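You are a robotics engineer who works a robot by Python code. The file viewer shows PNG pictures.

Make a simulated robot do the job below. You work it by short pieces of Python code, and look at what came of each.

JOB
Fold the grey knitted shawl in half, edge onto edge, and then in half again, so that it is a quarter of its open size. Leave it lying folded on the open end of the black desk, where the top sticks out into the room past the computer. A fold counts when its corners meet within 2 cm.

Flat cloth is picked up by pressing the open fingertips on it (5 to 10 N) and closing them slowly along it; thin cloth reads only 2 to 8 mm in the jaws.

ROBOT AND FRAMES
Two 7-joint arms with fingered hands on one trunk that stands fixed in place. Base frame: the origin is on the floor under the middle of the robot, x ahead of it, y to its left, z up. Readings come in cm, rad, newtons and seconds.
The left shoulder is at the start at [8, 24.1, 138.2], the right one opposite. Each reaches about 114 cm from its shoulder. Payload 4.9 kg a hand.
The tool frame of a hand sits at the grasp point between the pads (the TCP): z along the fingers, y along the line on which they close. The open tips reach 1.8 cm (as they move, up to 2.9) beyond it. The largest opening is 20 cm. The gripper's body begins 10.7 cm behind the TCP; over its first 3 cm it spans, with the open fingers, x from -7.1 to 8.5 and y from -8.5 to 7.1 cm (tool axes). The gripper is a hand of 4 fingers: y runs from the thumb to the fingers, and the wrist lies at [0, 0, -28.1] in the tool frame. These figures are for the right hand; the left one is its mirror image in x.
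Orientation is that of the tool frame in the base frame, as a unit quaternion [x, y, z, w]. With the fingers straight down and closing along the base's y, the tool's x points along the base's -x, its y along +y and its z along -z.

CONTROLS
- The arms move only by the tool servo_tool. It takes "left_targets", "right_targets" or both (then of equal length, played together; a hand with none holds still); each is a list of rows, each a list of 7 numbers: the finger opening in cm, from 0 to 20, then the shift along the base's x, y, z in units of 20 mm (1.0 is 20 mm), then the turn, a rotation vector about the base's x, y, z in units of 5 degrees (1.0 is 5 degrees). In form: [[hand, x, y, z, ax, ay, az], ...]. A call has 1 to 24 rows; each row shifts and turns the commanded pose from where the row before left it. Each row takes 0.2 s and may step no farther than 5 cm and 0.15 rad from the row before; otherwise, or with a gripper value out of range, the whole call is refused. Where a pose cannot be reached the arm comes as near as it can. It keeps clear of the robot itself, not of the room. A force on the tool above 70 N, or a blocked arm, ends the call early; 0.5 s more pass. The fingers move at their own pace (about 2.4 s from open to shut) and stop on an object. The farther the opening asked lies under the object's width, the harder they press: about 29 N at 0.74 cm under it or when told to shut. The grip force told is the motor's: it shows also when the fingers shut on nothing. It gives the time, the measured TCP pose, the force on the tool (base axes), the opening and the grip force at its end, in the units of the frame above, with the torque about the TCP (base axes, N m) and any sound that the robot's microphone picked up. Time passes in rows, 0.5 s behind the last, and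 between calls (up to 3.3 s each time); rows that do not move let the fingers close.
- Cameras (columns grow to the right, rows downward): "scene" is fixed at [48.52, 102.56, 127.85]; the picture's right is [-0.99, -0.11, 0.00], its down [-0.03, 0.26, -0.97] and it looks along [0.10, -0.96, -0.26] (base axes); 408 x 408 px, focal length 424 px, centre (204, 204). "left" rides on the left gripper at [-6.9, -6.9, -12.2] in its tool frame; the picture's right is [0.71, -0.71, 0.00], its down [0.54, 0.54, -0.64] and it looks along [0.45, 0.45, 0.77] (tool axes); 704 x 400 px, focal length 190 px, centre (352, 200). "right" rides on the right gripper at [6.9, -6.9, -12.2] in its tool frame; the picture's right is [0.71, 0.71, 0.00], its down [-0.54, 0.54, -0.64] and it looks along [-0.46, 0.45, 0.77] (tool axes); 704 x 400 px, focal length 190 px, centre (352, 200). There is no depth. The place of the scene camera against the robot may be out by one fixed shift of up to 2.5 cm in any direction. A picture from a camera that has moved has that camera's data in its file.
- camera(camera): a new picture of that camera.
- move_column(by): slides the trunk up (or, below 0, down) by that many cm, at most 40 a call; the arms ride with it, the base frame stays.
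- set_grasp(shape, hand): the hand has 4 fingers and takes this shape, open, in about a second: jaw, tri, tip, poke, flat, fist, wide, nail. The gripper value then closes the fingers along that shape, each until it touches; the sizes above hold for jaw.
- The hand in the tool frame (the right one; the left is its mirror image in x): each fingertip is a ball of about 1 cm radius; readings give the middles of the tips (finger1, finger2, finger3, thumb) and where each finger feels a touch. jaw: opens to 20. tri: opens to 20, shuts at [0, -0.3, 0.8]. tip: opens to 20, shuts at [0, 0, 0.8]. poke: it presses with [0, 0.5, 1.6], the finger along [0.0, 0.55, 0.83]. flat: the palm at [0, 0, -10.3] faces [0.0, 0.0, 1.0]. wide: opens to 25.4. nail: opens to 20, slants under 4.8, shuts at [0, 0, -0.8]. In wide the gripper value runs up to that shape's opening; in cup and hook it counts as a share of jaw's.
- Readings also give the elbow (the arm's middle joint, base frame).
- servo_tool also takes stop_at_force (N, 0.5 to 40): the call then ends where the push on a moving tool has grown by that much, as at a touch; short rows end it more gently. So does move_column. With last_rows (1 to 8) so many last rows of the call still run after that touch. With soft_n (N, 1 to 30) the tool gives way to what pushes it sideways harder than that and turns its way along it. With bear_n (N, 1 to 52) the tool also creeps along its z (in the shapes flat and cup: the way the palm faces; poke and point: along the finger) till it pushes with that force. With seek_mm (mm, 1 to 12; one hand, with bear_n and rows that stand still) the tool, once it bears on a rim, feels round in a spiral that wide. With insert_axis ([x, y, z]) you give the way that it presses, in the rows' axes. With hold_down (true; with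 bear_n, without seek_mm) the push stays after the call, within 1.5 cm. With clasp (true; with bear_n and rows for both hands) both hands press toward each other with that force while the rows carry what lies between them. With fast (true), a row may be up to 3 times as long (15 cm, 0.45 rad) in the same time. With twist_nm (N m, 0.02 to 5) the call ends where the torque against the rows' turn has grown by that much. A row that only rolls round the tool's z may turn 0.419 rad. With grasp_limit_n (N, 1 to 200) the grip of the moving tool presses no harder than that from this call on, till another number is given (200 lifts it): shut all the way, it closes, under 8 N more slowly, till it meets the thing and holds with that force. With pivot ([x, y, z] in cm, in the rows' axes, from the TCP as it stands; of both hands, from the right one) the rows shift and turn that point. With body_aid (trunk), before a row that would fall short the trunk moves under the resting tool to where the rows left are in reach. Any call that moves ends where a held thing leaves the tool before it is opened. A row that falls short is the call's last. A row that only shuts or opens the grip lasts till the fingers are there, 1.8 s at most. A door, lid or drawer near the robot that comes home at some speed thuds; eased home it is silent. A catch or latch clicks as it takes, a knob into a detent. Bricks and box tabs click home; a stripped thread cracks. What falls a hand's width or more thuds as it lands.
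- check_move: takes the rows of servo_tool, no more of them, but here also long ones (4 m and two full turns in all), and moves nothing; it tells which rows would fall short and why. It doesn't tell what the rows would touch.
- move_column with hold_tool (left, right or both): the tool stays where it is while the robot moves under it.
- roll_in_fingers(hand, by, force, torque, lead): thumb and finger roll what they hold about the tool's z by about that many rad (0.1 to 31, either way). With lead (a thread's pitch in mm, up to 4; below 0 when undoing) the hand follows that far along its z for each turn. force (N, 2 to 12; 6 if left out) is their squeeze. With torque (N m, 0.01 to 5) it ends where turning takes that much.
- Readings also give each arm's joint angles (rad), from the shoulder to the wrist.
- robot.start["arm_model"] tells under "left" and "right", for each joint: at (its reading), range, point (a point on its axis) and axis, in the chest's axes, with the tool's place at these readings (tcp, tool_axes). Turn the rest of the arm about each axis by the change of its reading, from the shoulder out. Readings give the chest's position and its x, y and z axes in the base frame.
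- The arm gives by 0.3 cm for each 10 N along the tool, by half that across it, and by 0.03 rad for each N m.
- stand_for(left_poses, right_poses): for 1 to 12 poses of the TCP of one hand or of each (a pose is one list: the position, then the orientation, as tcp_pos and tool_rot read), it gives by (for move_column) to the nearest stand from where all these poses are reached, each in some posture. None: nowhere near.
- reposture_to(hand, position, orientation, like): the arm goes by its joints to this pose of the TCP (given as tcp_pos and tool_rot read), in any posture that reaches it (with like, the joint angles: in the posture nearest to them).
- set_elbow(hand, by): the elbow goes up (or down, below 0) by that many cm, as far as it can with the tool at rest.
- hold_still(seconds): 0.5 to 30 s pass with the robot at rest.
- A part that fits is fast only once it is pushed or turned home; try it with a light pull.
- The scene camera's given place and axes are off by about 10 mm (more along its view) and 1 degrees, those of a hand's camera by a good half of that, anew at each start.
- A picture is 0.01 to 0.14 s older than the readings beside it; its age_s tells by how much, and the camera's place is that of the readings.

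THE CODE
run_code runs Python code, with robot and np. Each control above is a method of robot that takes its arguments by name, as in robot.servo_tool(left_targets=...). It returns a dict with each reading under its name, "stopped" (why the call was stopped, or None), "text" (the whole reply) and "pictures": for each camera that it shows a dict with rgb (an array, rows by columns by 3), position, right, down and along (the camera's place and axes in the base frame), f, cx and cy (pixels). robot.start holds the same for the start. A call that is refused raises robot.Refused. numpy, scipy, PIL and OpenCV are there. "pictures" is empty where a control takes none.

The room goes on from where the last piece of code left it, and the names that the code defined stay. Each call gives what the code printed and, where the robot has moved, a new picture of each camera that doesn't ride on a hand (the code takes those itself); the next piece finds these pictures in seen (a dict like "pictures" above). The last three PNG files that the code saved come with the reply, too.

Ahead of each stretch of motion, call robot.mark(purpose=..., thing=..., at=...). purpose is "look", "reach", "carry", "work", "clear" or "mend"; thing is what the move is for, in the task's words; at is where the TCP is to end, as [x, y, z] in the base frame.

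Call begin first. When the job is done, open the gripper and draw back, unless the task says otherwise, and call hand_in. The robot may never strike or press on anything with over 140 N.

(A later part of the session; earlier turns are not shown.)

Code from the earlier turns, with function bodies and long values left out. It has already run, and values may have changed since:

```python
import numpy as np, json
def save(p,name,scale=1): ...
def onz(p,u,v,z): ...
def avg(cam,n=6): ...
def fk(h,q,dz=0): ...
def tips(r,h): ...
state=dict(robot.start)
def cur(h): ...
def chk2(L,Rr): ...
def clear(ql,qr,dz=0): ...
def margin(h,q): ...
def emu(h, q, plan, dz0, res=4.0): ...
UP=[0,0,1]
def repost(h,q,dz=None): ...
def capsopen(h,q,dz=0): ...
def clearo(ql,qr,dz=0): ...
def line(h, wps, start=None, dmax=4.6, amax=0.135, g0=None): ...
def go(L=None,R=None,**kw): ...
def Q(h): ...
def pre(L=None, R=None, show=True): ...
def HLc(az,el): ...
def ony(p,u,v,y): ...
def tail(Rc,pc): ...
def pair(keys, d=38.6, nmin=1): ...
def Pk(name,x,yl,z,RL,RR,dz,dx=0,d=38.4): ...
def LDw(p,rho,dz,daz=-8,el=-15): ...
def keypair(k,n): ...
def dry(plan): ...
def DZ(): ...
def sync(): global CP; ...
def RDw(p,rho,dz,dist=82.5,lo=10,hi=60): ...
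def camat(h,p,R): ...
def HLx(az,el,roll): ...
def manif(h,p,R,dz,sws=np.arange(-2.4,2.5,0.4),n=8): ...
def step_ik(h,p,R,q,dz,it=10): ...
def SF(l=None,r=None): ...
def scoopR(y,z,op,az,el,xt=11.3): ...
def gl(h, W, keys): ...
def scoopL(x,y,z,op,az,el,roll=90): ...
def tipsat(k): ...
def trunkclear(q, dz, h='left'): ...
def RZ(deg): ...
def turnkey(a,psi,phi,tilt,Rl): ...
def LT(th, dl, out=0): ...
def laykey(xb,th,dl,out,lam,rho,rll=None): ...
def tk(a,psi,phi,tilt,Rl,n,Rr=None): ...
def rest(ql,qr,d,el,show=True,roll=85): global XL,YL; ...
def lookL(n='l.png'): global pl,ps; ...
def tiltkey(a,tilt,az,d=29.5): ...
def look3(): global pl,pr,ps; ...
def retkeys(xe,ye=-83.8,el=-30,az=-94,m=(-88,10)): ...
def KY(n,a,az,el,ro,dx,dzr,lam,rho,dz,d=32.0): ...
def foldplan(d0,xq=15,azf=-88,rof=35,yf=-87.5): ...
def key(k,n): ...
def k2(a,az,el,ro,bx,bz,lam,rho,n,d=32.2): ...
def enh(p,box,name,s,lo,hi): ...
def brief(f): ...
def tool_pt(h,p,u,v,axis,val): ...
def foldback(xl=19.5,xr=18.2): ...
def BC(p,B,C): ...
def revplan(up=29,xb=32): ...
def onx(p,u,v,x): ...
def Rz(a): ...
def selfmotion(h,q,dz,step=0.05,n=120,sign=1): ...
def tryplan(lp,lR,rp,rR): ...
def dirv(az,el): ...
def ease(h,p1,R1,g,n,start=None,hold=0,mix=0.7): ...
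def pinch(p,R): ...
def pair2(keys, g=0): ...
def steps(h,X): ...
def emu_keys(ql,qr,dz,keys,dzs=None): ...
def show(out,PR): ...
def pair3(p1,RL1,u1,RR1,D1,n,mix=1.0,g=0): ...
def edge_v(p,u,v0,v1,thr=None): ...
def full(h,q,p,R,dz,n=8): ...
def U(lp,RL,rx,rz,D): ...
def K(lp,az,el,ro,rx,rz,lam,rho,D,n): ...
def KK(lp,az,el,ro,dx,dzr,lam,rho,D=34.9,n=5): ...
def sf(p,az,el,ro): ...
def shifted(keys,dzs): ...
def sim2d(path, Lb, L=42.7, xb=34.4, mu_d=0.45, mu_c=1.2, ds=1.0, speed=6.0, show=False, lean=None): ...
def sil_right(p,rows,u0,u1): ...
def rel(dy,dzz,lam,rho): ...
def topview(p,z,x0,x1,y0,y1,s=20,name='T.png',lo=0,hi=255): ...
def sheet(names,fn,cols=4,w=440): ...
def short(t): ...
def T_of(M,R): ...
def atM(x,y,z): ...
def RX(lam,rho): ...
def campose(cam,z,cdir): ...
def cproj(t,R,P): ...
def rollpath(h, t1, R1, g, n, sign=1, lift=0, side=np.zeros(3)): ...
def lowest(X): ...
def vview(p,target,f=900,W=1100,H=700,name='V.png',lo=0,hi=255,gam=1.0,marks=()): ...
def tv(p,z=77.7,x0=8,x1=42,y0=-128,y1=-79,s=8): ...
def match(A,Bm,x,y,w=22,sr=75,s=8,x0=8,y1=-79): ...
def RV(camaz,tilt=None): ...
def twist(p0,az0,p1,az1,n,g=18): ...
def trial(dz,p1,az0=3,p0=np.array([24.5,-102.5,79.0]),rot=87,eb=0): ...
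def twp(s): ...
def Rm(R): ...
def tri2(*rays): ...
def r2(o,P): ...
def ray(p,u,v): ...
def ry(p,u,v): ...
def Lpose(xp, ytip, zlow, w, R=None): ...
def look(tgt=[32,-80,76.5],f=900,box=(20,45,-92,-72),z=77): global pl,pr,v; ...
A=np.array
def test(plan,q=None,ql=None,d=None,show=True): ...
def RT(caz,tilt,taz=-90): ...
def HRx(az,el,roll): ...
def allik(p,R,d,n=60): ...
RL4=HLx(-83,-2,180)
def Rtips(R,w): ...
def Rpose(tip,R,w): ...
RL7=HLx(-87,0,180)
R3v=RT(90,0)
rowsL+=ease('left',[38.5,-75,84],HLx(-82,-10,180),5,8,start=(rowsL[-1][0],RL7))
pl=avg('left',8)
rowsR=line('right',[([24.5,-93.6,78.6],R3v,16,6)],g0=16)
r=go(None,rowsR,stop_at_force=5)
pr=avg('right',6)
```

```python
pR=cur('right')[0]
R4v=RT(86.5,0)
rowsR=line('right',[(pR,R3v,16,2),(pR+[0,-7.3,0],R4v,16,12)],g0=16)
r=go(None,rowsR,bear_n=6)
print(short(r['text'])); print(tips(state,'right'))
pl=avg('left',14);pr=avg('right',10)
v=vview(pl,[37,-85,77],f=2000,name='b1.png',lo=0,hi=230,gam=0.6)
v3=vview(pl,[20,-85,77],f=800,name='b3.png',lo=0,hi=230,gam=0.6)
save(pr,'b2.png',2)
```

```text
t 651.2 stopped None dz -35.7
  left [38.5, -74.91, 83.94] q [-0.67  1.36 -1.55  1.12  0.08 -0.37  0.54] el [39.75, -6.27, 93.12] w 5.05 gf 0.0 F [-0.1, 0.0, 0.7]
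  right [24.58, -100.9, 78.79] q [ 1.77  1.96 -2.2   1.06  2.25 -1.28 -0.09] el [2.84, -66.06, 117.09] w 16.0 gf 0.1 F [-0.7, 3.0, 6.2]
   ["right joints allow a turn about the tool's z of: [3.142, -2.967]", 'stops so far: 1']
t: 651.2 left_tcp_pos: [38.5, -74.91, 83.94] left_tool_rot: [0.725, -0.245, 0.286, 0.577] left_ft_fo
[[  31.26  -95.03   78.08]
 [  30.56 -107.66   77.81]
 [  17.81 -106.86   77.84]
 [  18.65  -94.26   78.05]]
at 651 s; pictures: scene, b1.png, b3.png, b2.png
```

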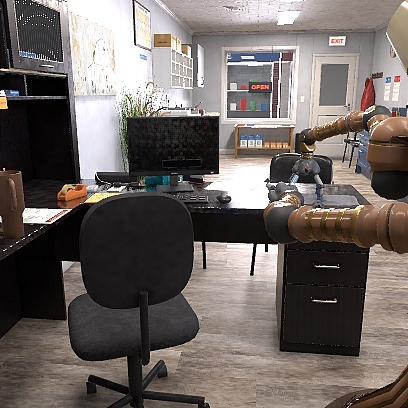

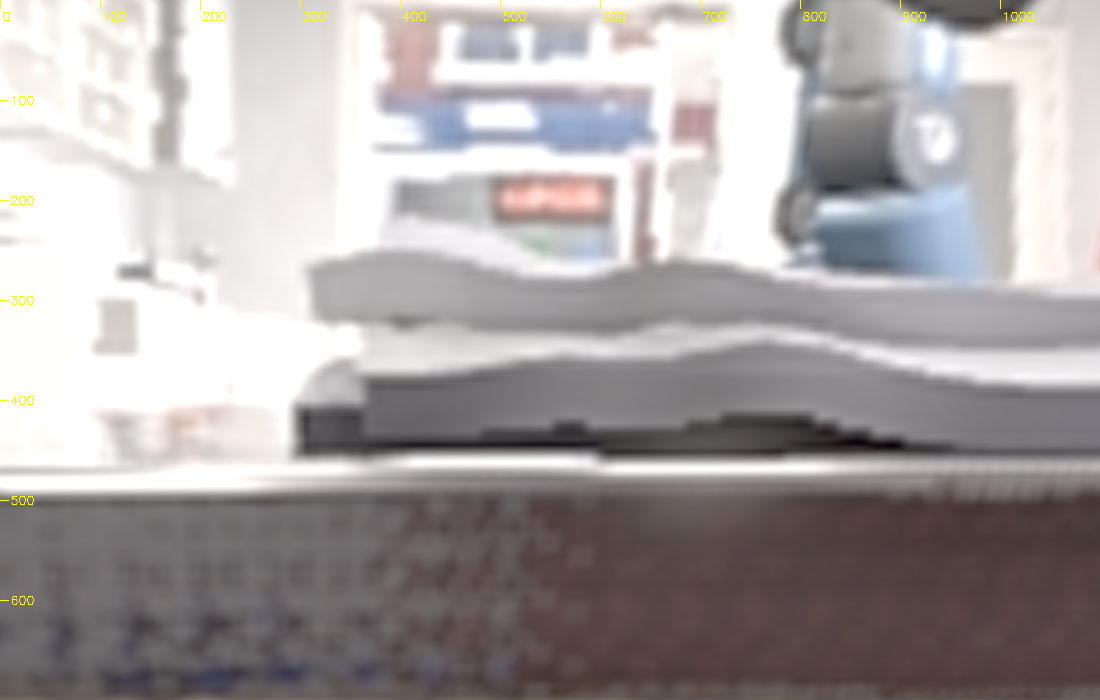

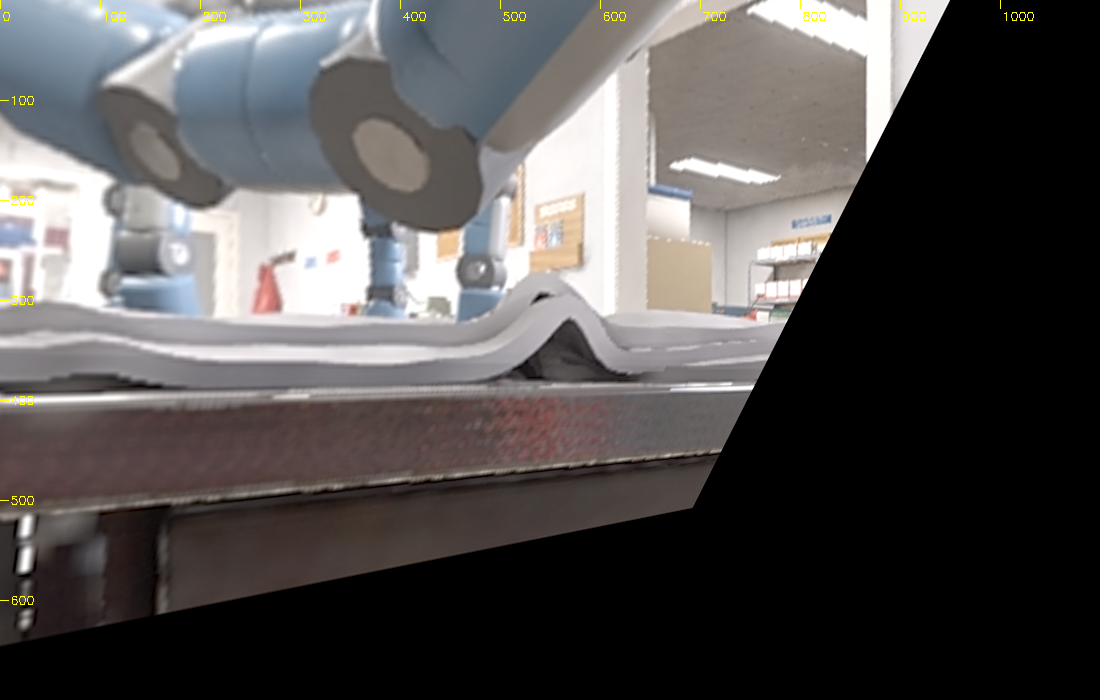

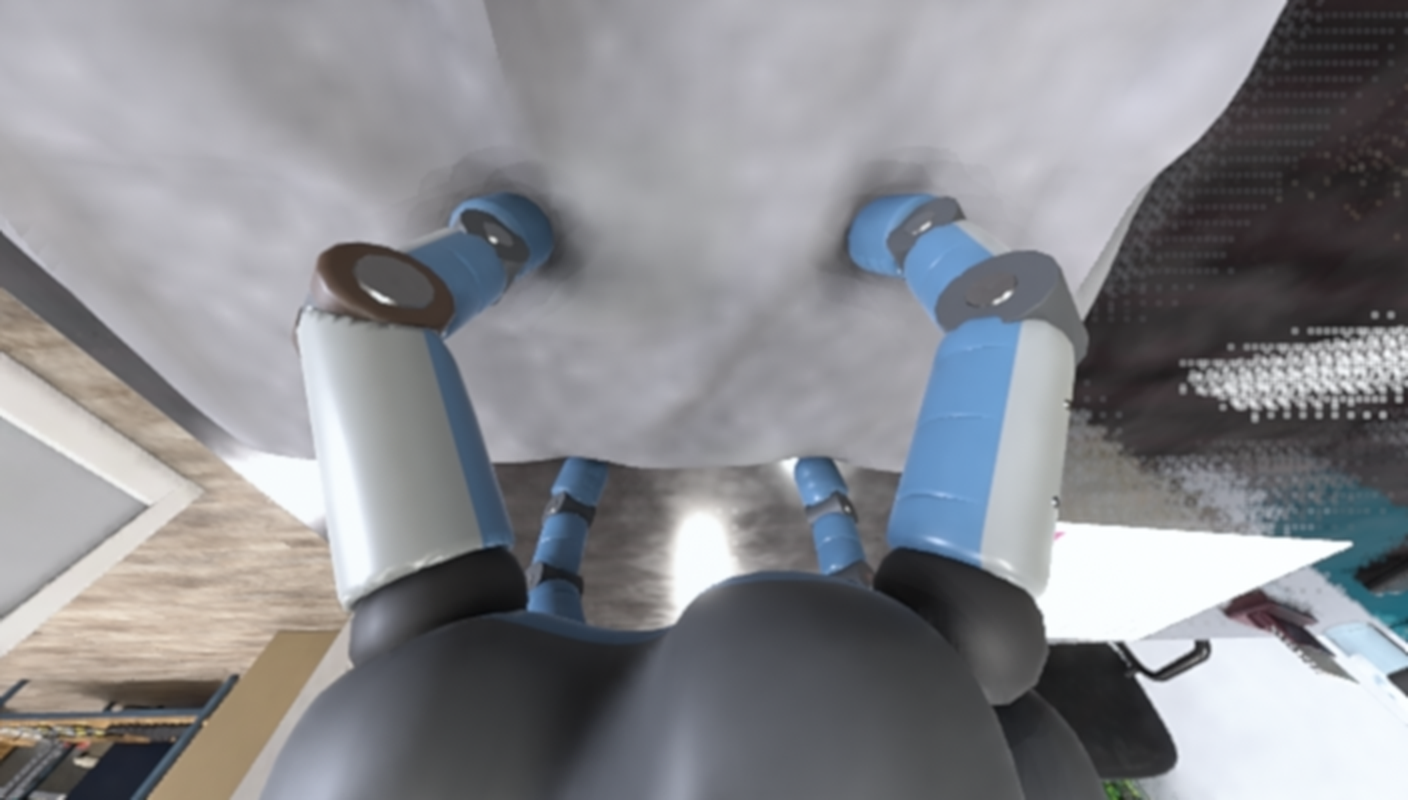

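```python
pR=cur('right')[0]
rowsR=line('right',[(pR+[0,0,1.5],R4v,16,2),(pR+[0.5,0,4],R4v,16,1)],g0=16)
rowsR+=ease('right',[35,-95,84],RT(45,0),13,9,start=(rowsR[-1][0],R4v))
pre(None,rowsR)
robot.mark(purpose='look',thing='corners of the grey knitted shawl',at=[35,-95,84])
r=go(None,rowsR)
print(short(r['text']))
pl=avg('left',14);pr=avg('right',12);print(pr['position'])
v=vview(pl,[37,-85,77],f=2000,name='b0.png',lo=0,hi=230,gam=0.6)
v2=vview(pr,[38.5,-85,77],f=1800,name='b1.png',lo=10,hi=240)
topview(pr,77,-6,46,-114,-78,21,'b2.png',20,240)
v3=vview(pl,[20,-85,77],f=800,name='b3.png',lo=0,hi=230,gam=0.6)
```

```text
left 12 [-0.67  1.36 -1.55  1.12  0.08 -0.37  0.54] e0.00 (0.81, 2) [40. -7. 92.]
right 12 [ 1.63  2.11 -2.28  1.18  2.38 -1.24  0.78] e0.05 (0.05, 2) [  9. -64. 123.]
clear (np.float64(12.0), 'fing', 'palm') | every row is in reach
t 654.1 stopped None dz -35.7
  left [38.48, -74.94, 83.91] q [-0.67  1.35 -1.54  1.12  0.08 -0.37  0.54] el [39.75, -6.27, 93.12] w 5.05 gf 0.1 F [-0.6, 0.3, 0.2]
  right [34.85, -95.0, 83.77] q [ 1.7   2.02 -2.07  1.2   2.17 -1.32  0.88] el [6.14, -65.4, 119.99] w 12.87 gf 0.0 F [-0.2, 0.4, 0.8]
   ["right joints allow a turn about the tool's z of: [2.269, -3.84]", 'stops so far: 1']
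t: 654.1 left_tcp_pos: [38.48, -74.94, 83.91] left_tool_rot: [0.725, -0.245, 0.286, 0.577] left_ft_f
[ 41.81 -88.04  95.87]
at 654 s; pictures: scene, b1.png, b2.png, b3.png
```

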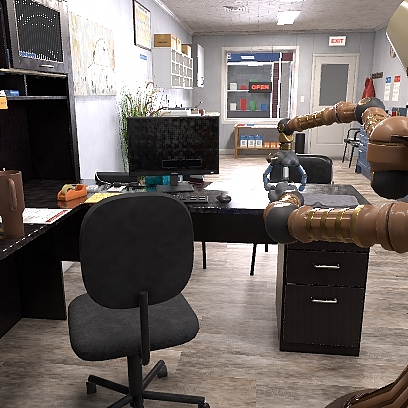

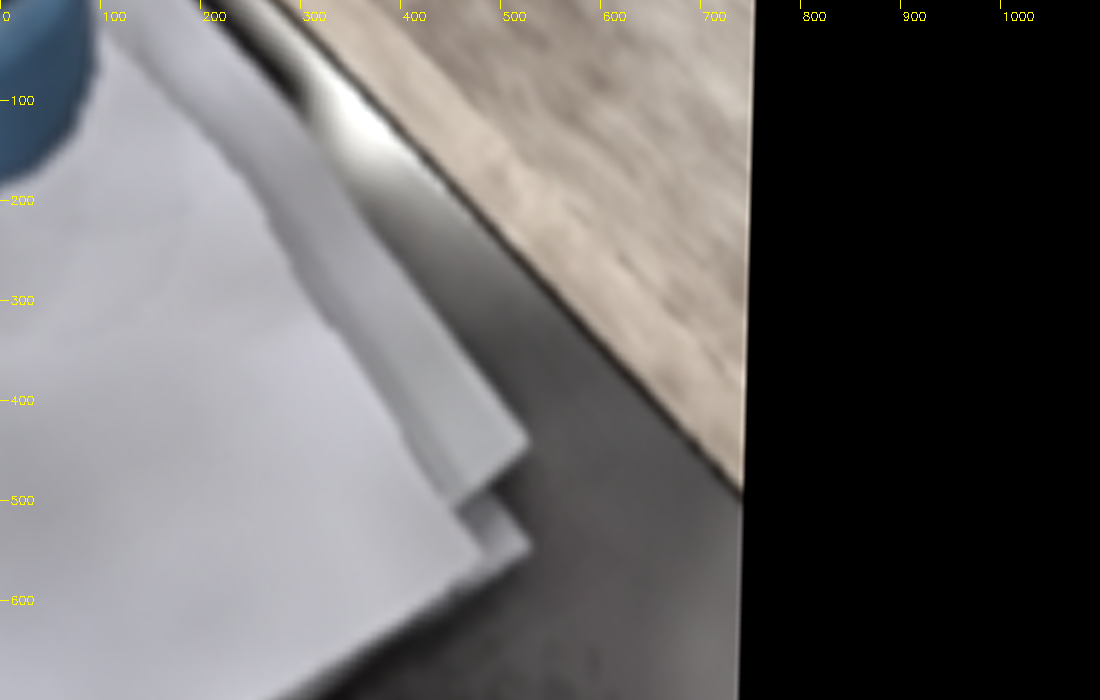

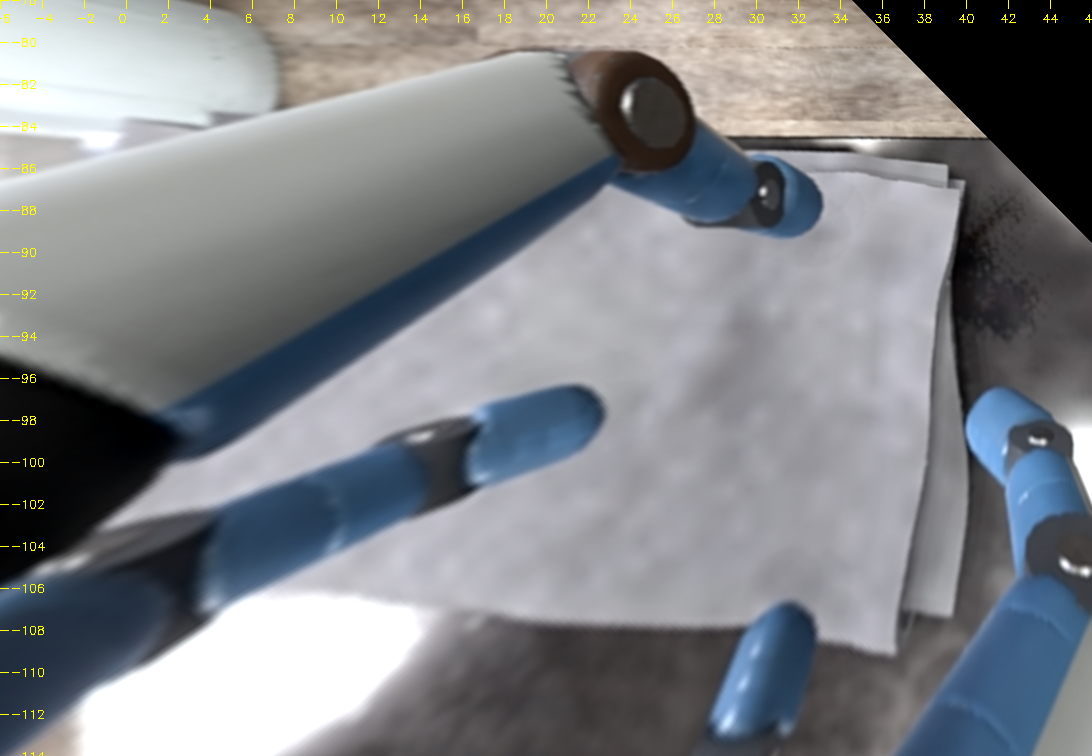

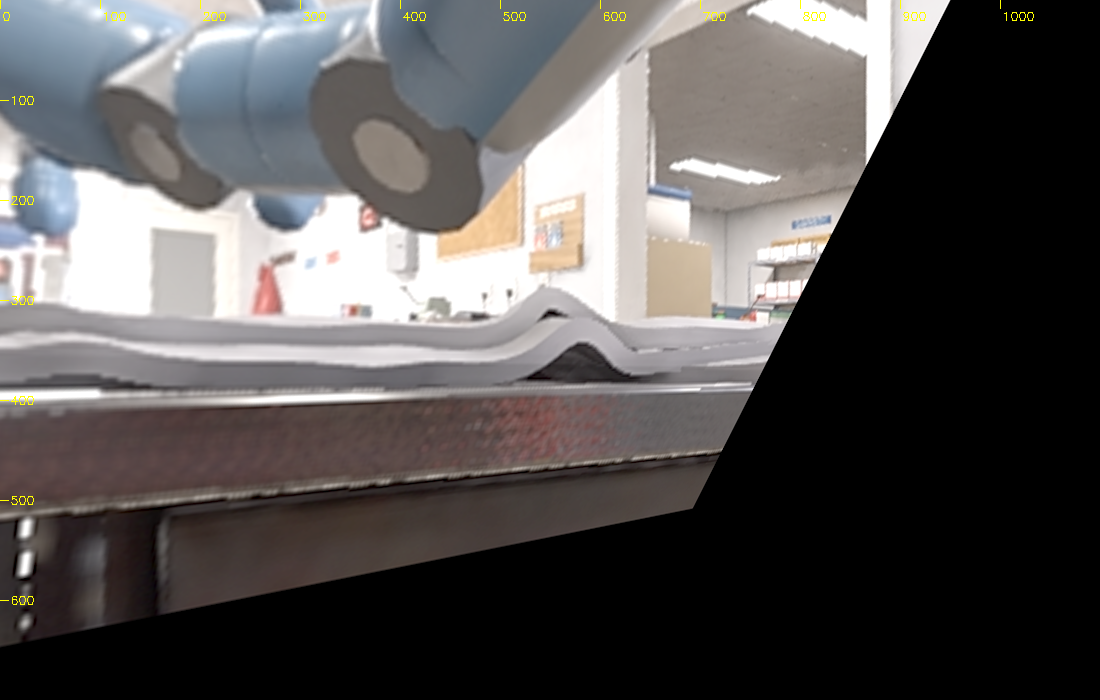

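```python
for uv,z in [((487,555),78.0),((530,442),76.8),((532,547),76.4)]:
    print(onz(v2,*uv,z).round(2))
d0=DZ();qR=Q('right');qL=Q('left')
qLb=emu('left',qL,[([30,-52,84],HLx(-75,-10,180),d0,10)],d0)[-1][-1][0]
print(qLb.round(2),fk('left',qLb,d0)[2][3].round(0))
res=[]
for cam in [(52,-86,80),(51,-82,78.5),(50,-80,77.5),(52,-84,79)]:
  for az in (-170,-150,-130,-110):
    for tilt in (55,65,75):
      for side in (0,25,50):
        z=dirv(az,-90+tilt); r_=np.cross(z,UP);r_/=np.linalg.norm(r_);u_=np.cross(r_,z)
        cdir=-u_*np.cos(np.radians(side))-r_*np.sin(np.radians(side))*(1 if r_[0]<0 else -1)
        t,R=campose(cam,z,cdir)
        lowtip=min((t+x)[2] for x in Rtips(R,5))
        if lowtip<80.3: continue
        uv=cproj(t,R,[39.5,-86.5,76.3])
        if not (15<uv[1]<128 and 60<uv[0]<640): continue
        o=emu('right',qR,[(t,R,d0,16)],d0)
        e=max(x[1] for x in o[0]);q=o[-1][-1][0]
        res.append((round(e,1),cam,az,tilt,side,t.round(1),uv,q.round(2),margin('right',q),clear(qLb,q,d0)[0],fk('right',q,d0)[2][5].round(0)))
for x in sorted(res,key=lambda x:(x[0],-x[8][0]))[:14]: print(x)
```

```text
[ 39.79 -87.04  78.  ]
[ 39.07 -85.81  76.8 ]
[ 39.88 -86.53  76.4 ]
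[-0.27  1.21 -1.63  2.02 -0.07 -1.02  0.54] [47.  8. 86.]
(0.0, (51, -82, 78.5), -130, 75, 25, array([ 38.8, -90.1,  83.9]), array([260., 116.]), array([ 1.19,  2.02, -2.47,  1.57,  1.26, -1.76,  2.14]), (0.1, 3), np.float64(7.2), array([ 56., -69.,  91.]))
(0.0, (50, -80, 77.5), -110, 75, 0, array([ 45.1, -93.4,  83.8]), array([178.,  83.]), array([ 1.2 ,  2.06, -2.5 ,  1.65,  1.02, -1.54,  1.65]), (0.07, 3), np.float64(7.2), array([ 54., -68.,  91.]))
(0.0, (52, -84, 79), -130, 75, 25, array([ 39.8, -92.1,  84.4]), array([216., 124.]), array([ 1.17,  2.01, -2.49,  1.5 ,  1.26, -1.73,  2.09]), (0.07, 3), np.float64(7.2), array([ 57., -71.,  92.]))
(0.0, (52, -86, 80), -130, 75, 25, array([ 39.8, -94.1,  85.4]), array([157., 118.]), array([ 1.17,  2.02, -2.5 ,  1.45,  1.26, -1.71,  2.05]), (0.06, 3), np.float64(7.2), array([ 57., -73.,  93.]))
(0.0, (51, -82, 78.5), -150, 75, 25, array([ 36.8, -85.5,  83.9]), array([330.,  82.]), array([ 1.11,  1.98, -2.52,  1.39,  1.56, -1.93,  2.21]), (0.05, 3), np.float64(7.2), array([ 60., -72.,  91.]))
(0.0, (51, -82, 78.5), -110, 75, 0, array([ 46.1, -95.4,  84.8]), array([83., 43.]), array([ 1.18,  2.06, -2.51,  1.59,  1.03, -1.5 ,  1.6 ]), (0.05, 3), np.float64(7.2), array([ 55., -70.,  92.]))
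(0.0, (52, -86, 80), -150, 65, 0, array([ 38.9, -93.6,  83.7]), array([239.,  76.]), array([ 1.11,  1.94, -2.54,  1.11,  1.58, -1.77,  1.55]), (0.03, 3), np.float64(7.2), array([ 61., -81.,  96.]))
(0.0, (52, -86, 80), -150, 75, 0, array([ 39.6, -93.2,  86.3]), array([222.,  22.]), array([ 1.07,  1.89, -2.54,  1.07,  1.45, -1.91,  1.53]), (0.03, 3), np.float64(7.2), array([ 63., -80.,  94.]))
(0.0, (52, -86, 80), -130, 65, 0, array([ 42.2, -97.6,  83.7]), array([109.,  50.]), array([ 1.15,  2.01, -2.54,  1.28,  1.39, -1.53,  1.48]), (0.03, 3), np.float64(7.2), array([ 59., -78.,  96.]))
(0.0, (51, -82, 78.5), -150, 75, 0, array([ 38.6, -89.2,  84.8]), array([317.,  67.]), array([ 1.08,  1.94, -2.53,  1.23,  1.51, -1.92,  1.66]), (0.03, 3), np.float64(7.2), array([ 62., -76.,  92.]))
(0.0, (51, -82, 78.5), -130, 75, 0, array([ 41.8, -93. ,  84.8]), array([226.,  62.]), array([ 1.12,  2.01, -2.54,  1.42,  1.3 , -1.71,  1.62]), (0.03, 3), np.float64(7.2), array([ 59., -72.,  92.]))
(0.0, (50, -80, 77.5), -150, 75, 0, array([ 37.6, -87.2,  83.8]), array([359.,  89.]), array([ 1.09,  1.95, -2.54,  1.32,  1.54, -1.92,  1.73]), (0.03, 3), np.float64(7.2), array([ 61., -74.,  91.]))
(0.0, (50, -80, 77.5), -130, 75, 0, array([ 40.8, -91. ,  83.8]), array([280.,  88.]), array([ 1.12,  2.02, -2.54,  1.5 ,  1.31, -1.72,  1.68]), (0.03, 3), np.float64(7.2), array([ 58., -70.,  91.]))
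(0.0, (52, -84, 79), -150, 75, 0, array([ 39.6, -91.2,  85.3]), array([273.,  55.]), array([ 1.07,  1.91, -2.54,  1.13,  1.48, -1.92,  1.59]), (0.03, 3), np.float64(7.2), array([ 63., -78.,  93.]))
at 654 s; pictures: none, as the robot has not moved
```

```python
pS=avg('scene',6); pL=avg('left',6); pR=avg('right',6)
from PIL import Image
Image.fromarray(pR['rgb']).resize((1408,800),Image.BICUBIC).save('R.png')
Image.fromarray(pL['rgb']).resize((1408,800),Image.BICUBIC).save('L.png')
Image.fromarray(pS['rgb']).resize((1020,1020),Image.BICUBIC).save('S.png')
print(pR['position'],pL['position'])
```

```text
[ 41.81 -88.04  95.87] [ 36.76 -61.35  76.47]
at 654 s; pictures: R.png, L.png, S.png
```

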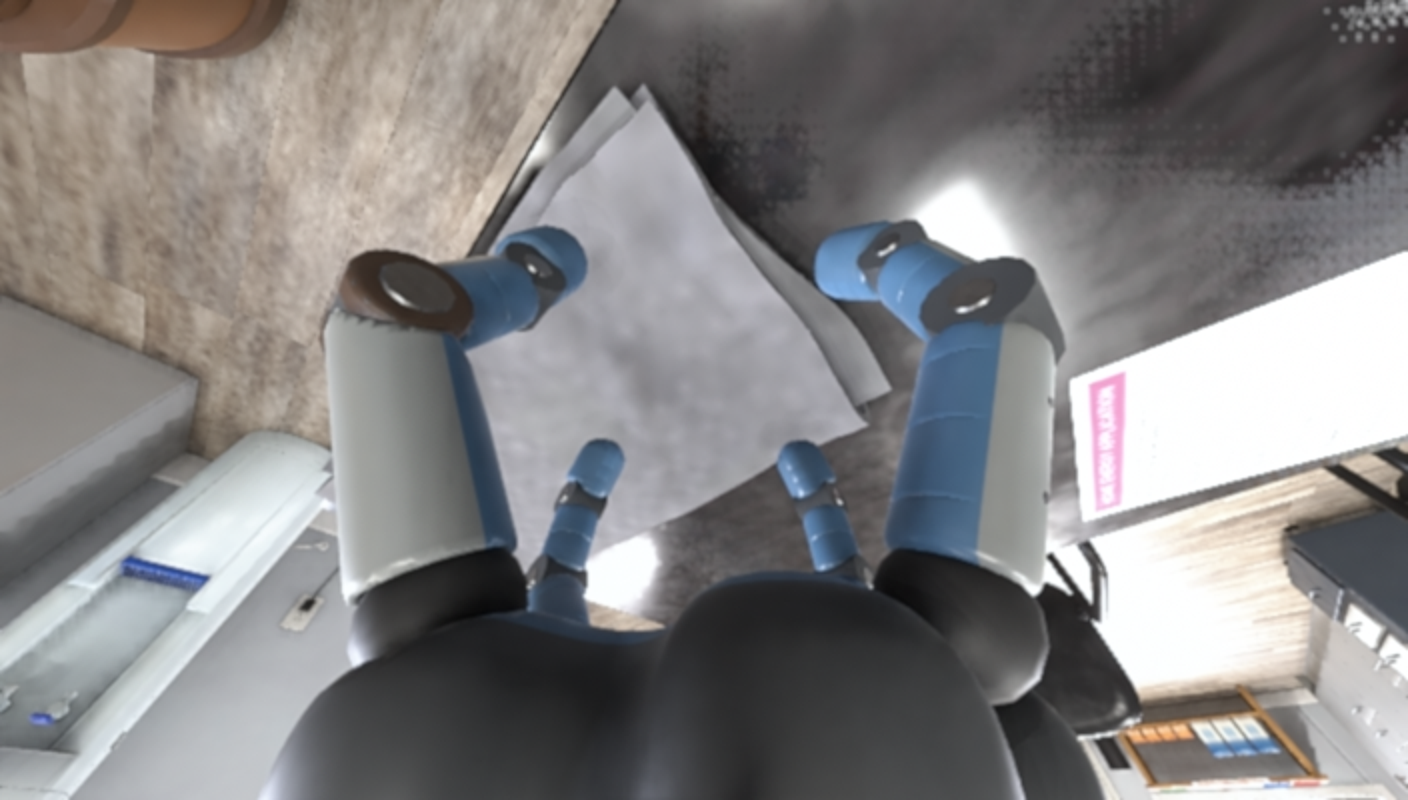

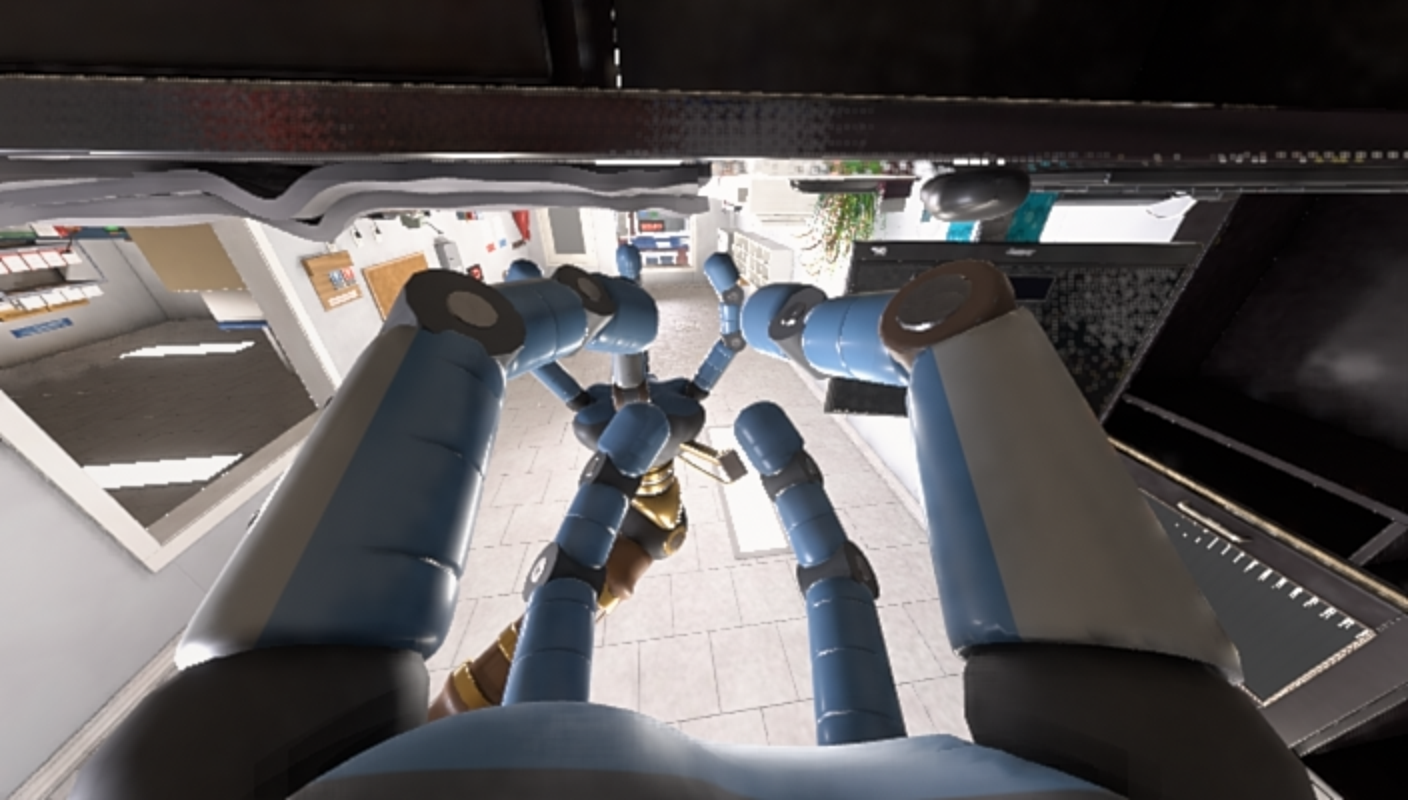

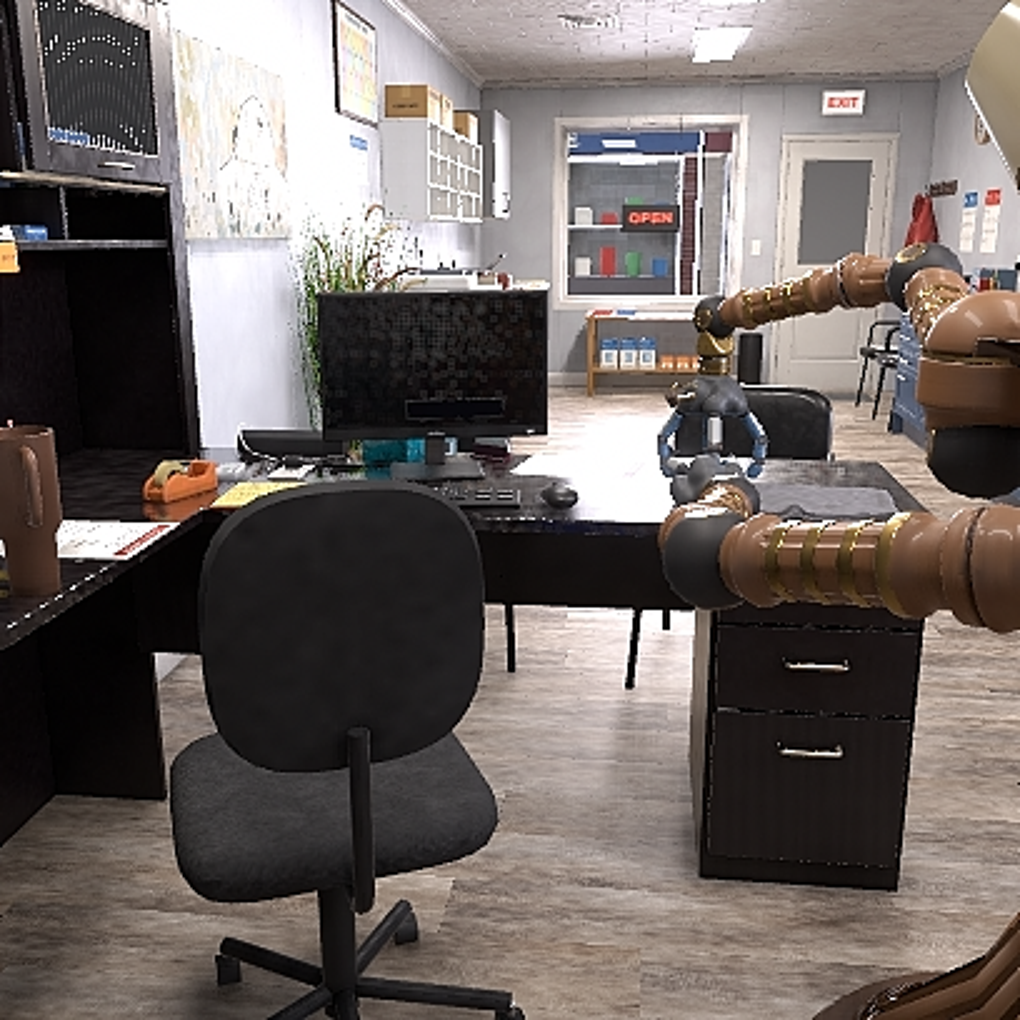

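```python
pL=avg('left',16); pR=avg('right',12)
topview(pR,77.5,-6,48,-116,-80,s=22,name='T.png',lo=20,hi=230)
vL=vview(pL,(36,-86,77),f=2200,W=1400,H=500,name='V.png',lo=0,hi=220,gam=0.7)
vL2=vview(pL,(18,-86,77),f=900,W=1400,H=500,name='V2.png',lo=0,hi=220,gam=0.7)
```

```text
at 654 s; pictures: T.png, V.png, V2.png
```

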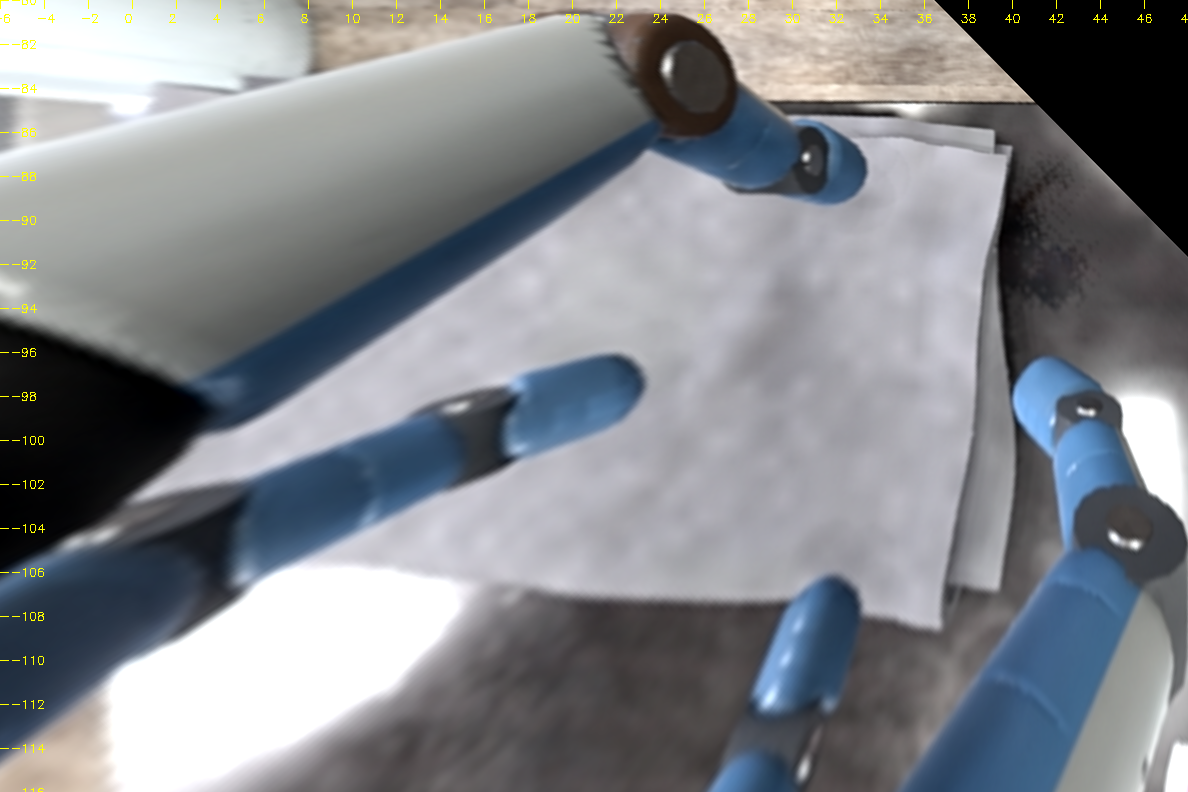

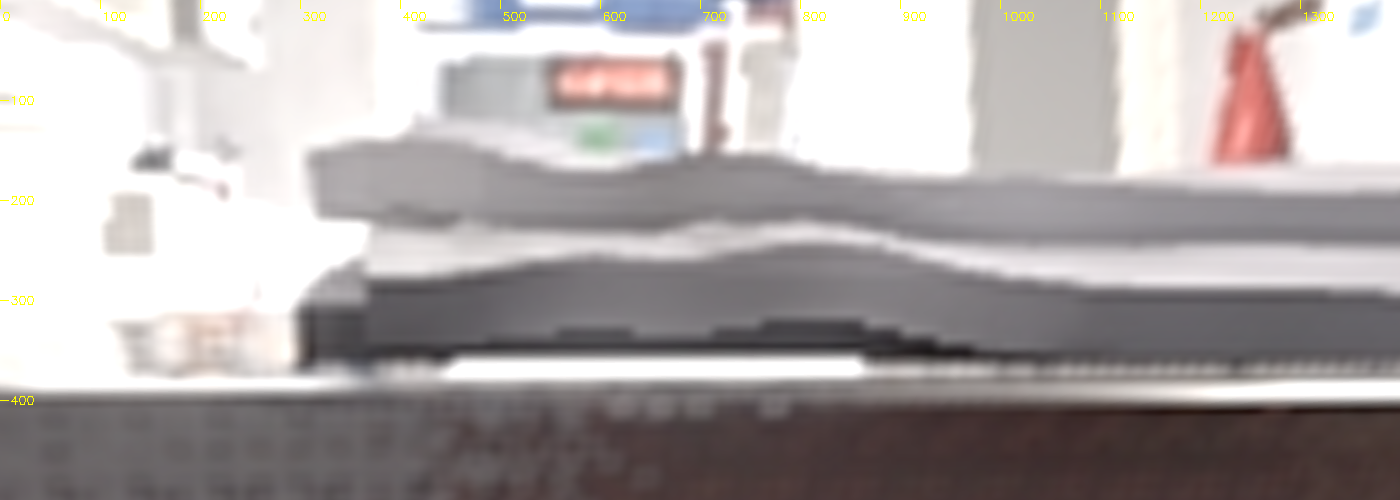

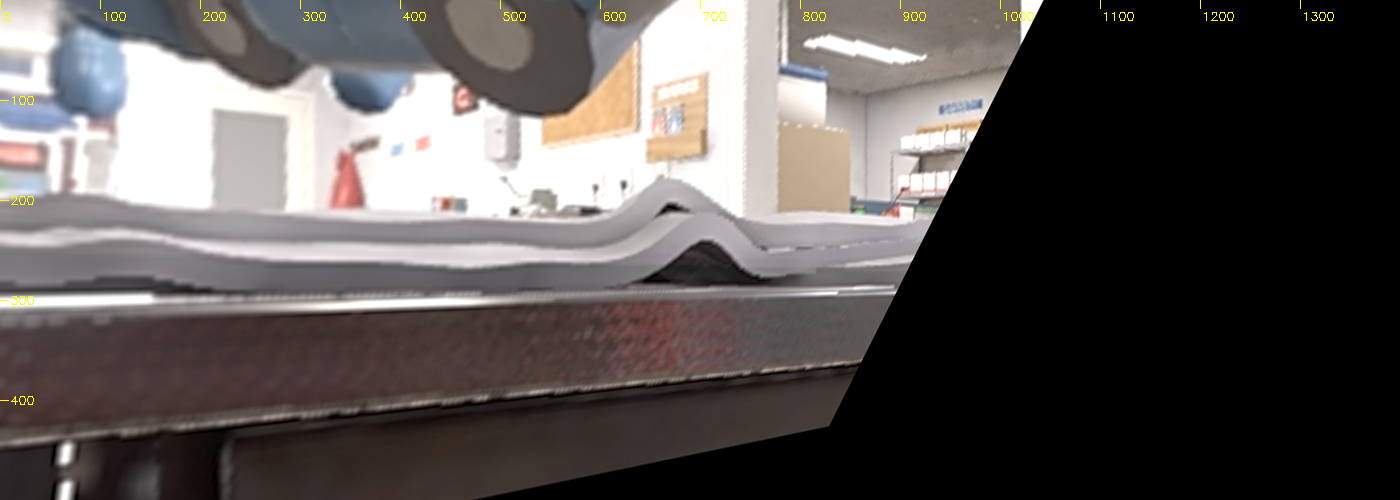

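```python
def handpts(t,R,w):
    # rough outline of the hand: tips, knuckles, body ring, camera
    P=[]
    r=1+w/2
    for a in [(1,0),(0,1),(-1,0),(0,-1)]:
        a=np.array(a+(0,),float)
        P.append((t+R@(a*r+[0,0,0.8]),1.0)); P.append((t+R@(a*(r+2.0)+[0,0,-2.2]),1.1)); P.append((t+R@(a*(r+3.6)+[0,0,-5.5]),1.3)); P.append((t+R@(a*6.5+[0,0,-11]),2.0))
    P.append((t+R@np.array([6.9,-6.9,-12.2]),2.2))
    return P
def cdirf(z,roll):
    r=np.cross(z,UP);r/=np.linalg.norm(r);u=np.cross(r,z);a=np.radians(roll)
    return u*np.cos(a)+r*np.sin(a)
tgt=np.array([39.5,-86.5,76.0])
for cam,az,el,roll in [((51,-82,78.5),-130,-15,180),((51,-82,78.5),-130,-15,205),((51,-82,78.5),-130,-15,155),((52,-86,80),-150,-25,180),((50,-81,78.5),-135,-20,180),((51,-80,78),-135,-15,180)]:
    z=dirv(az,el); t,R=campose(cam,z,cdirf(z,roll))
    hp=handpts(t,R,5)
    low=min(hp,key=lambda a:a[0][2]-a[1]); lowf=min(hp[:-1],key=lambda a:a[0][2]-a[1])
    d=R.T@(tgt-np.array(cam)); a=d@[-0.46,0.45,0.77]; u=352+190*(d@[.71,.71,0])/a; v=200+190*(d@[-.54,.54,-.64])/a
    print(cam,az,el,roll,'tcp',t.round(1),'wrist',(t-28.1*z).round(0),'lowf',lowf[0].round(1),lowf[1],'px',round(u),round(v))
    Lp=ease('left',(28,-52,86),HLx(-75,-10,180),5,14)
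    Rp=ease('right',t,R,5,16,hold=3)
    pre(Lp,Rp)
```

```text
(51, -82, 78.5) -130 -15 180 tcp [ 41.8 -93.   84.8] wrist [ 59. -72.  92.] lowf [ 49.9 -91.1  81.3] 1.3 px 224 54
left 19 [-0.31  1.24 -1.61  2.05 -0.04 -1.08  0.55] e0.05 (0.51, 4) [47.  7. 87.]
right 19 [ 1.12  2.01 -2.54  1.42  1.3  -1.71  1.62] e0.05 (0.03, 2) [ 28. -61. 118.]
clear (np.float64(4.4), 'fo', 'sh') | every row is in reach
(51, -82, 78.5) -130 -15 205 tcp [ 38.8 -90.1  83.9] wrist [ 56. -69.  91.] lowf [ 41.5 -83.2  78.9] 1.3 px 257 110
left 19 [-0.31  1.24 -1.61  2.05 -0.04 -1.08  0.55] e0.05 (0.51, 4) [47.  7. 87.]
right 19 [ 1.19  2.02 -2.47  1.57  1.26 -1.76  2.14] e0.05 (0.03, 2) [ 26. -62. 119.]
clear (np.float64(4.4), 'fo', 'sh') | every row is in reach
(51, -82, 78.5) -130 -15 155 tcp [ 45.1 -95.4  83.9] wrist [ 63. -75.  91.] lowf [ 51.5 -91.6  78.9] 1.3 px 206 -30
left 19 [-0.31  1.24 -1.61  2.05 -0.04 -1.08  0.55] e0.05 (0.51, 4) [47.  7. 87.]
right 19 [ 1.07  1.93 -2.54  1.24  1.27 -1.7   1.09] e0.05 (0.03, 3) [ 31. -61. 114.]
clear (np.float64(4.4), 'fo', 'sh') | every row is in reach
(52, -86, 80) -150 -25 180 tcp [ 38.9 -93.6  83.7] wrist [ 61. -81.  96.] lowf [ 43.9 -95.1  81.1] 1.1 px 238 69
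left 19 [-0.31  1.24 -1.61  2.05 -0.04 -1.08  0.55] e0.05 (0.51, 4) [47.  7. 87.]
right 19 [ 1.11  1.94 -2.54  1.11  1.58 -1.77  1.55] e0.05 (0.03, 3) [ 29. -62. 115.]
clear (np.float64(4.4), 'fo', 'sh') | every row is in reach
(50, -81, 78.5) -135 -20 180 tcp [ 39.5 -91.5  83.5] wrist [ 58. -73.  93.] lowf [ 48.  -90.1  80.7] 1.3 px 284 81
left 19 [-0.31  1.24 -1.61  2.05 -0.04 -1.08  0.55] e0.05 (0.51, 4) [47.  7. 87.]
right 19 [ 1.14  2.03 -2.54  1.44  1.41 -1.68  1.65] e0.04 (0.03, 2) [ 28. -61. 119.]
clear (np.float64(4.4), 'fo', 'sh') | every row is in reach
(51, -80, 78) -135 -15 180 tcp [ 40.9 -90.1  84.3] wrist [ 60. -71.  92.] lowf [ 49.1 -89.   80.8] 1.3 px 289 74
left 19 [-0.31  1.24 -1.61  2.05 -0.04 -1.08  0.55] e0.05 (0.51, 4) [47.  7. 87.]
right 19 [ 1.1   2.   -2.54  1.43  1.37 -1.77  1.67] e0.05 (0.03, 2) [ 29. -61. 117.]
clear (np.float64(4.4), 'fo', 'sh') | every row is in reach
at 654 s; pictures: scene
```

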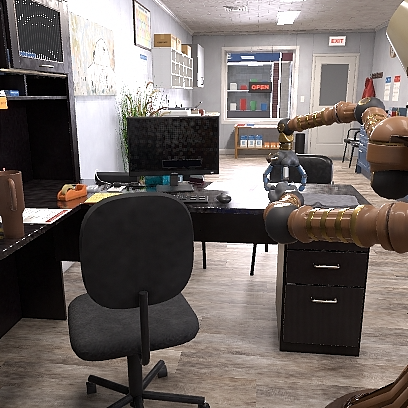

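```python
z=dirv(-135,-20); t,R=campose((50,-81,78.6),z,cdirf(z,180))
Lp=ease('left',(28,-52,86),HLx(-75,-10,180),8,14)
Rp=ease('right',t,R,5,17,hold=2)
Rp=[(p+np.array([0,0,1.5*np.sin(np.pi*max(i-1,0)/17)]),Rr,g) for i,(p,Rr,g) in enumerate(Rp)]
pre(Lp,Rp)
robot.mark(purpose='look',thing='corners of the grey knitted shawl',at=[float(v) for v in t])
r=go(Lp,Rp)
pR=avg('right',16)
Image.fromarray(pR['rgb']).resize((1408,800),Image.BICUBIC).save('R.png')
vR=vview(pR,(39.5,-87,76.5),f=1500,W=1400,H=700,name='V.png',lo=0,hi=220,gam=0.7)
```

```text
left 19 [-0.31  1.24 -1.61  2.05 -0.04 -1.08  0.55] e0.05 (0.51, 4) [47.  7. 87.]
right 19 [ 1.15  2.03 -2.52  1.44  1.4  -1.7   1.65] e0.05 (0.03, 2) [ 27. -62. 118.]
clear (np.float64(4.4), 'fo', 'sh') | every row is in reach
t 658.9 stopped None dz -35.7
  left [28.17, -52.02, 86.1] q [-0.31  1.23 -1.61  2.05 -0.06 -1.08  0.56] el [46.6, 7.18, 87.65] w 7.97 gf 0.0 F [-0.5, -0.4, 0.5]
  right [39.82, -91.38, 83.6] q [ 1.28  1.92 -2.28  1.44  1.21 -1.86  1.6 ] el [23.62, -64.47, 115.21] w 4.99 gf 0.0 F [-0.1, -0.2, -0.3]
   ["left joints allow a turn about the tool's z of: [2.618, -3.665]", "right joints allow a turn about the tool's z of: [1.396, -4.538]", 'stops so far: 1']
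at 659 s; pictures: scene, R.png, V.png
```

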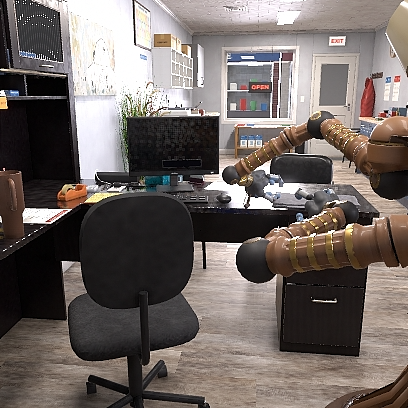

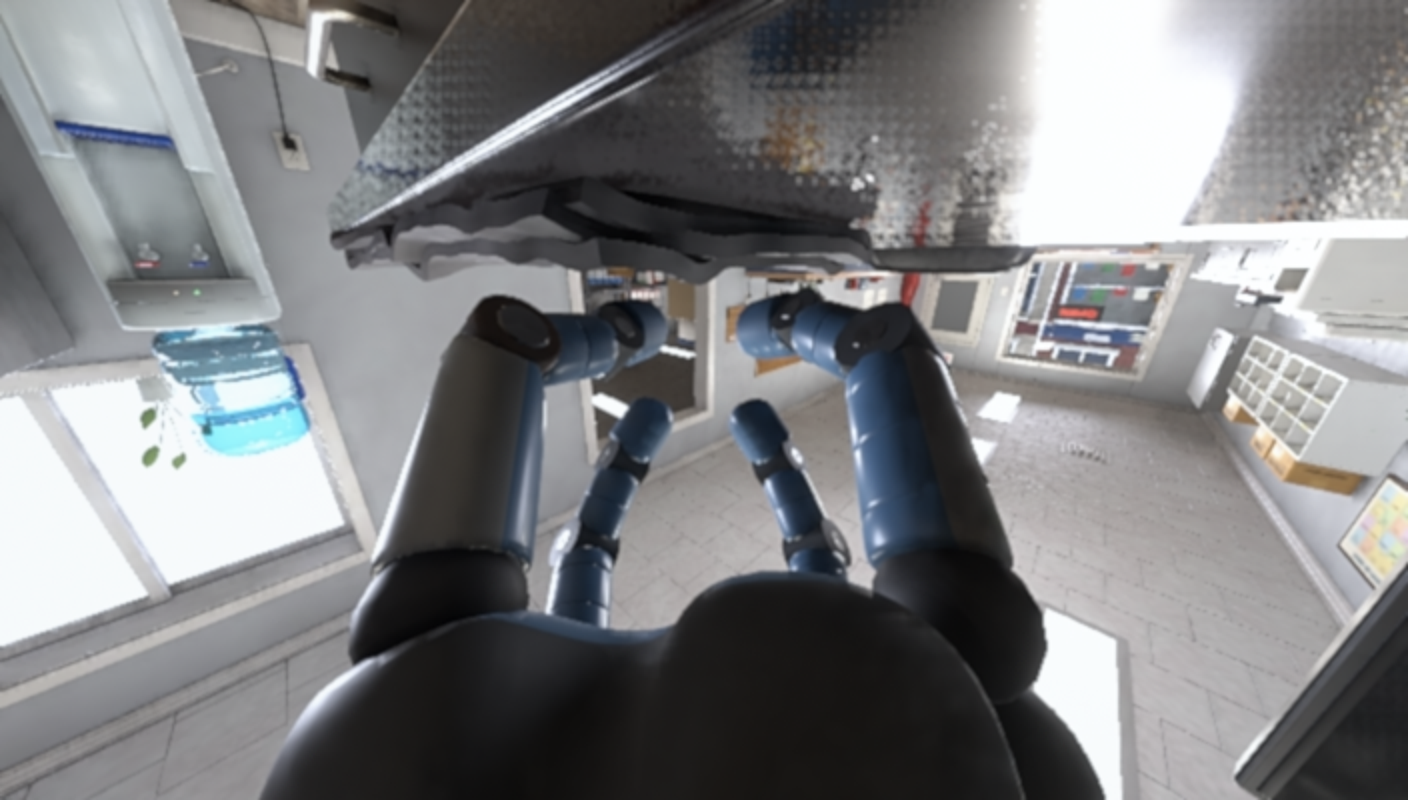

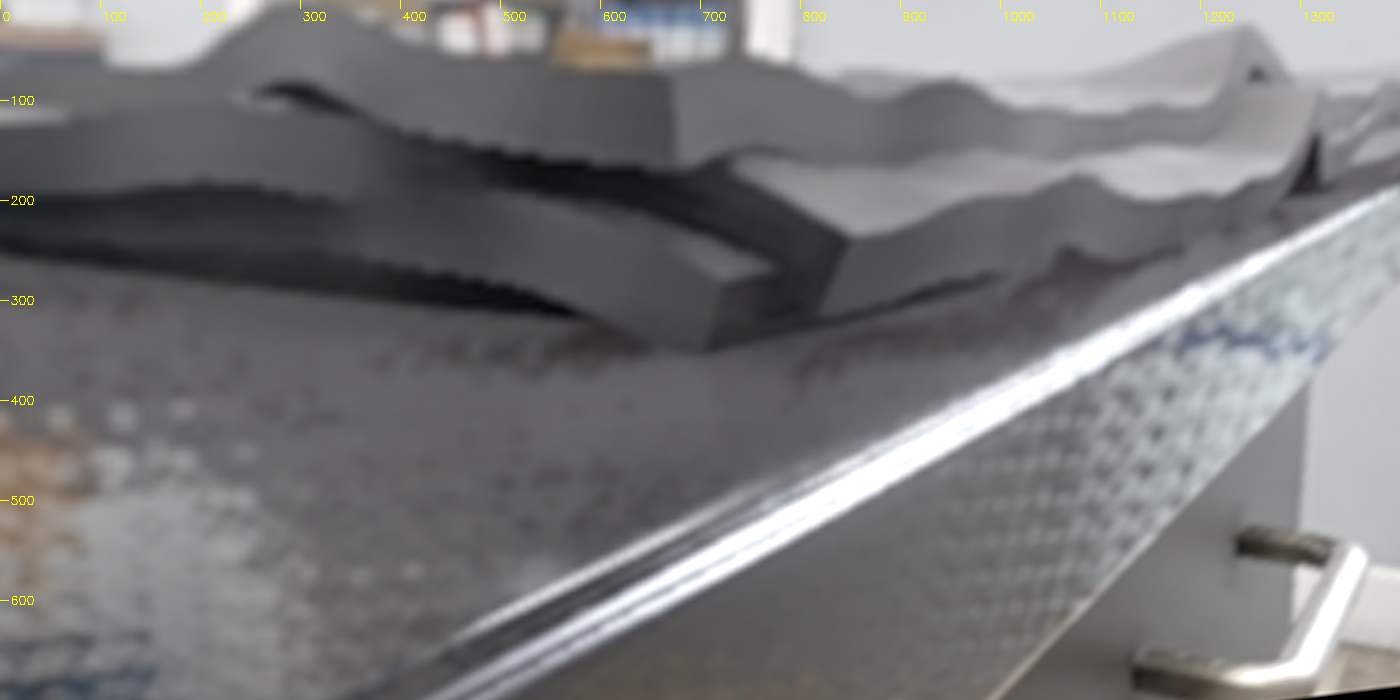

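```python
pR=avg('right',40)
pRs=pR
vR=vview(pR,(39.5,-88,76.5),f=2000,W=1400,H=600,name='V.png',lo=5,hi=110,gam=0.8)
vR2=vview(pR,(39.5,-92,76.5),f=1100,W=1400,H=500,name='V2.png',lo=5,hi=130,gam=0.8)
print(pR['position'])
```

```text
[ 50.22 -80.85  78.68]
at 659 s; pictures: V.png, V2.png
```

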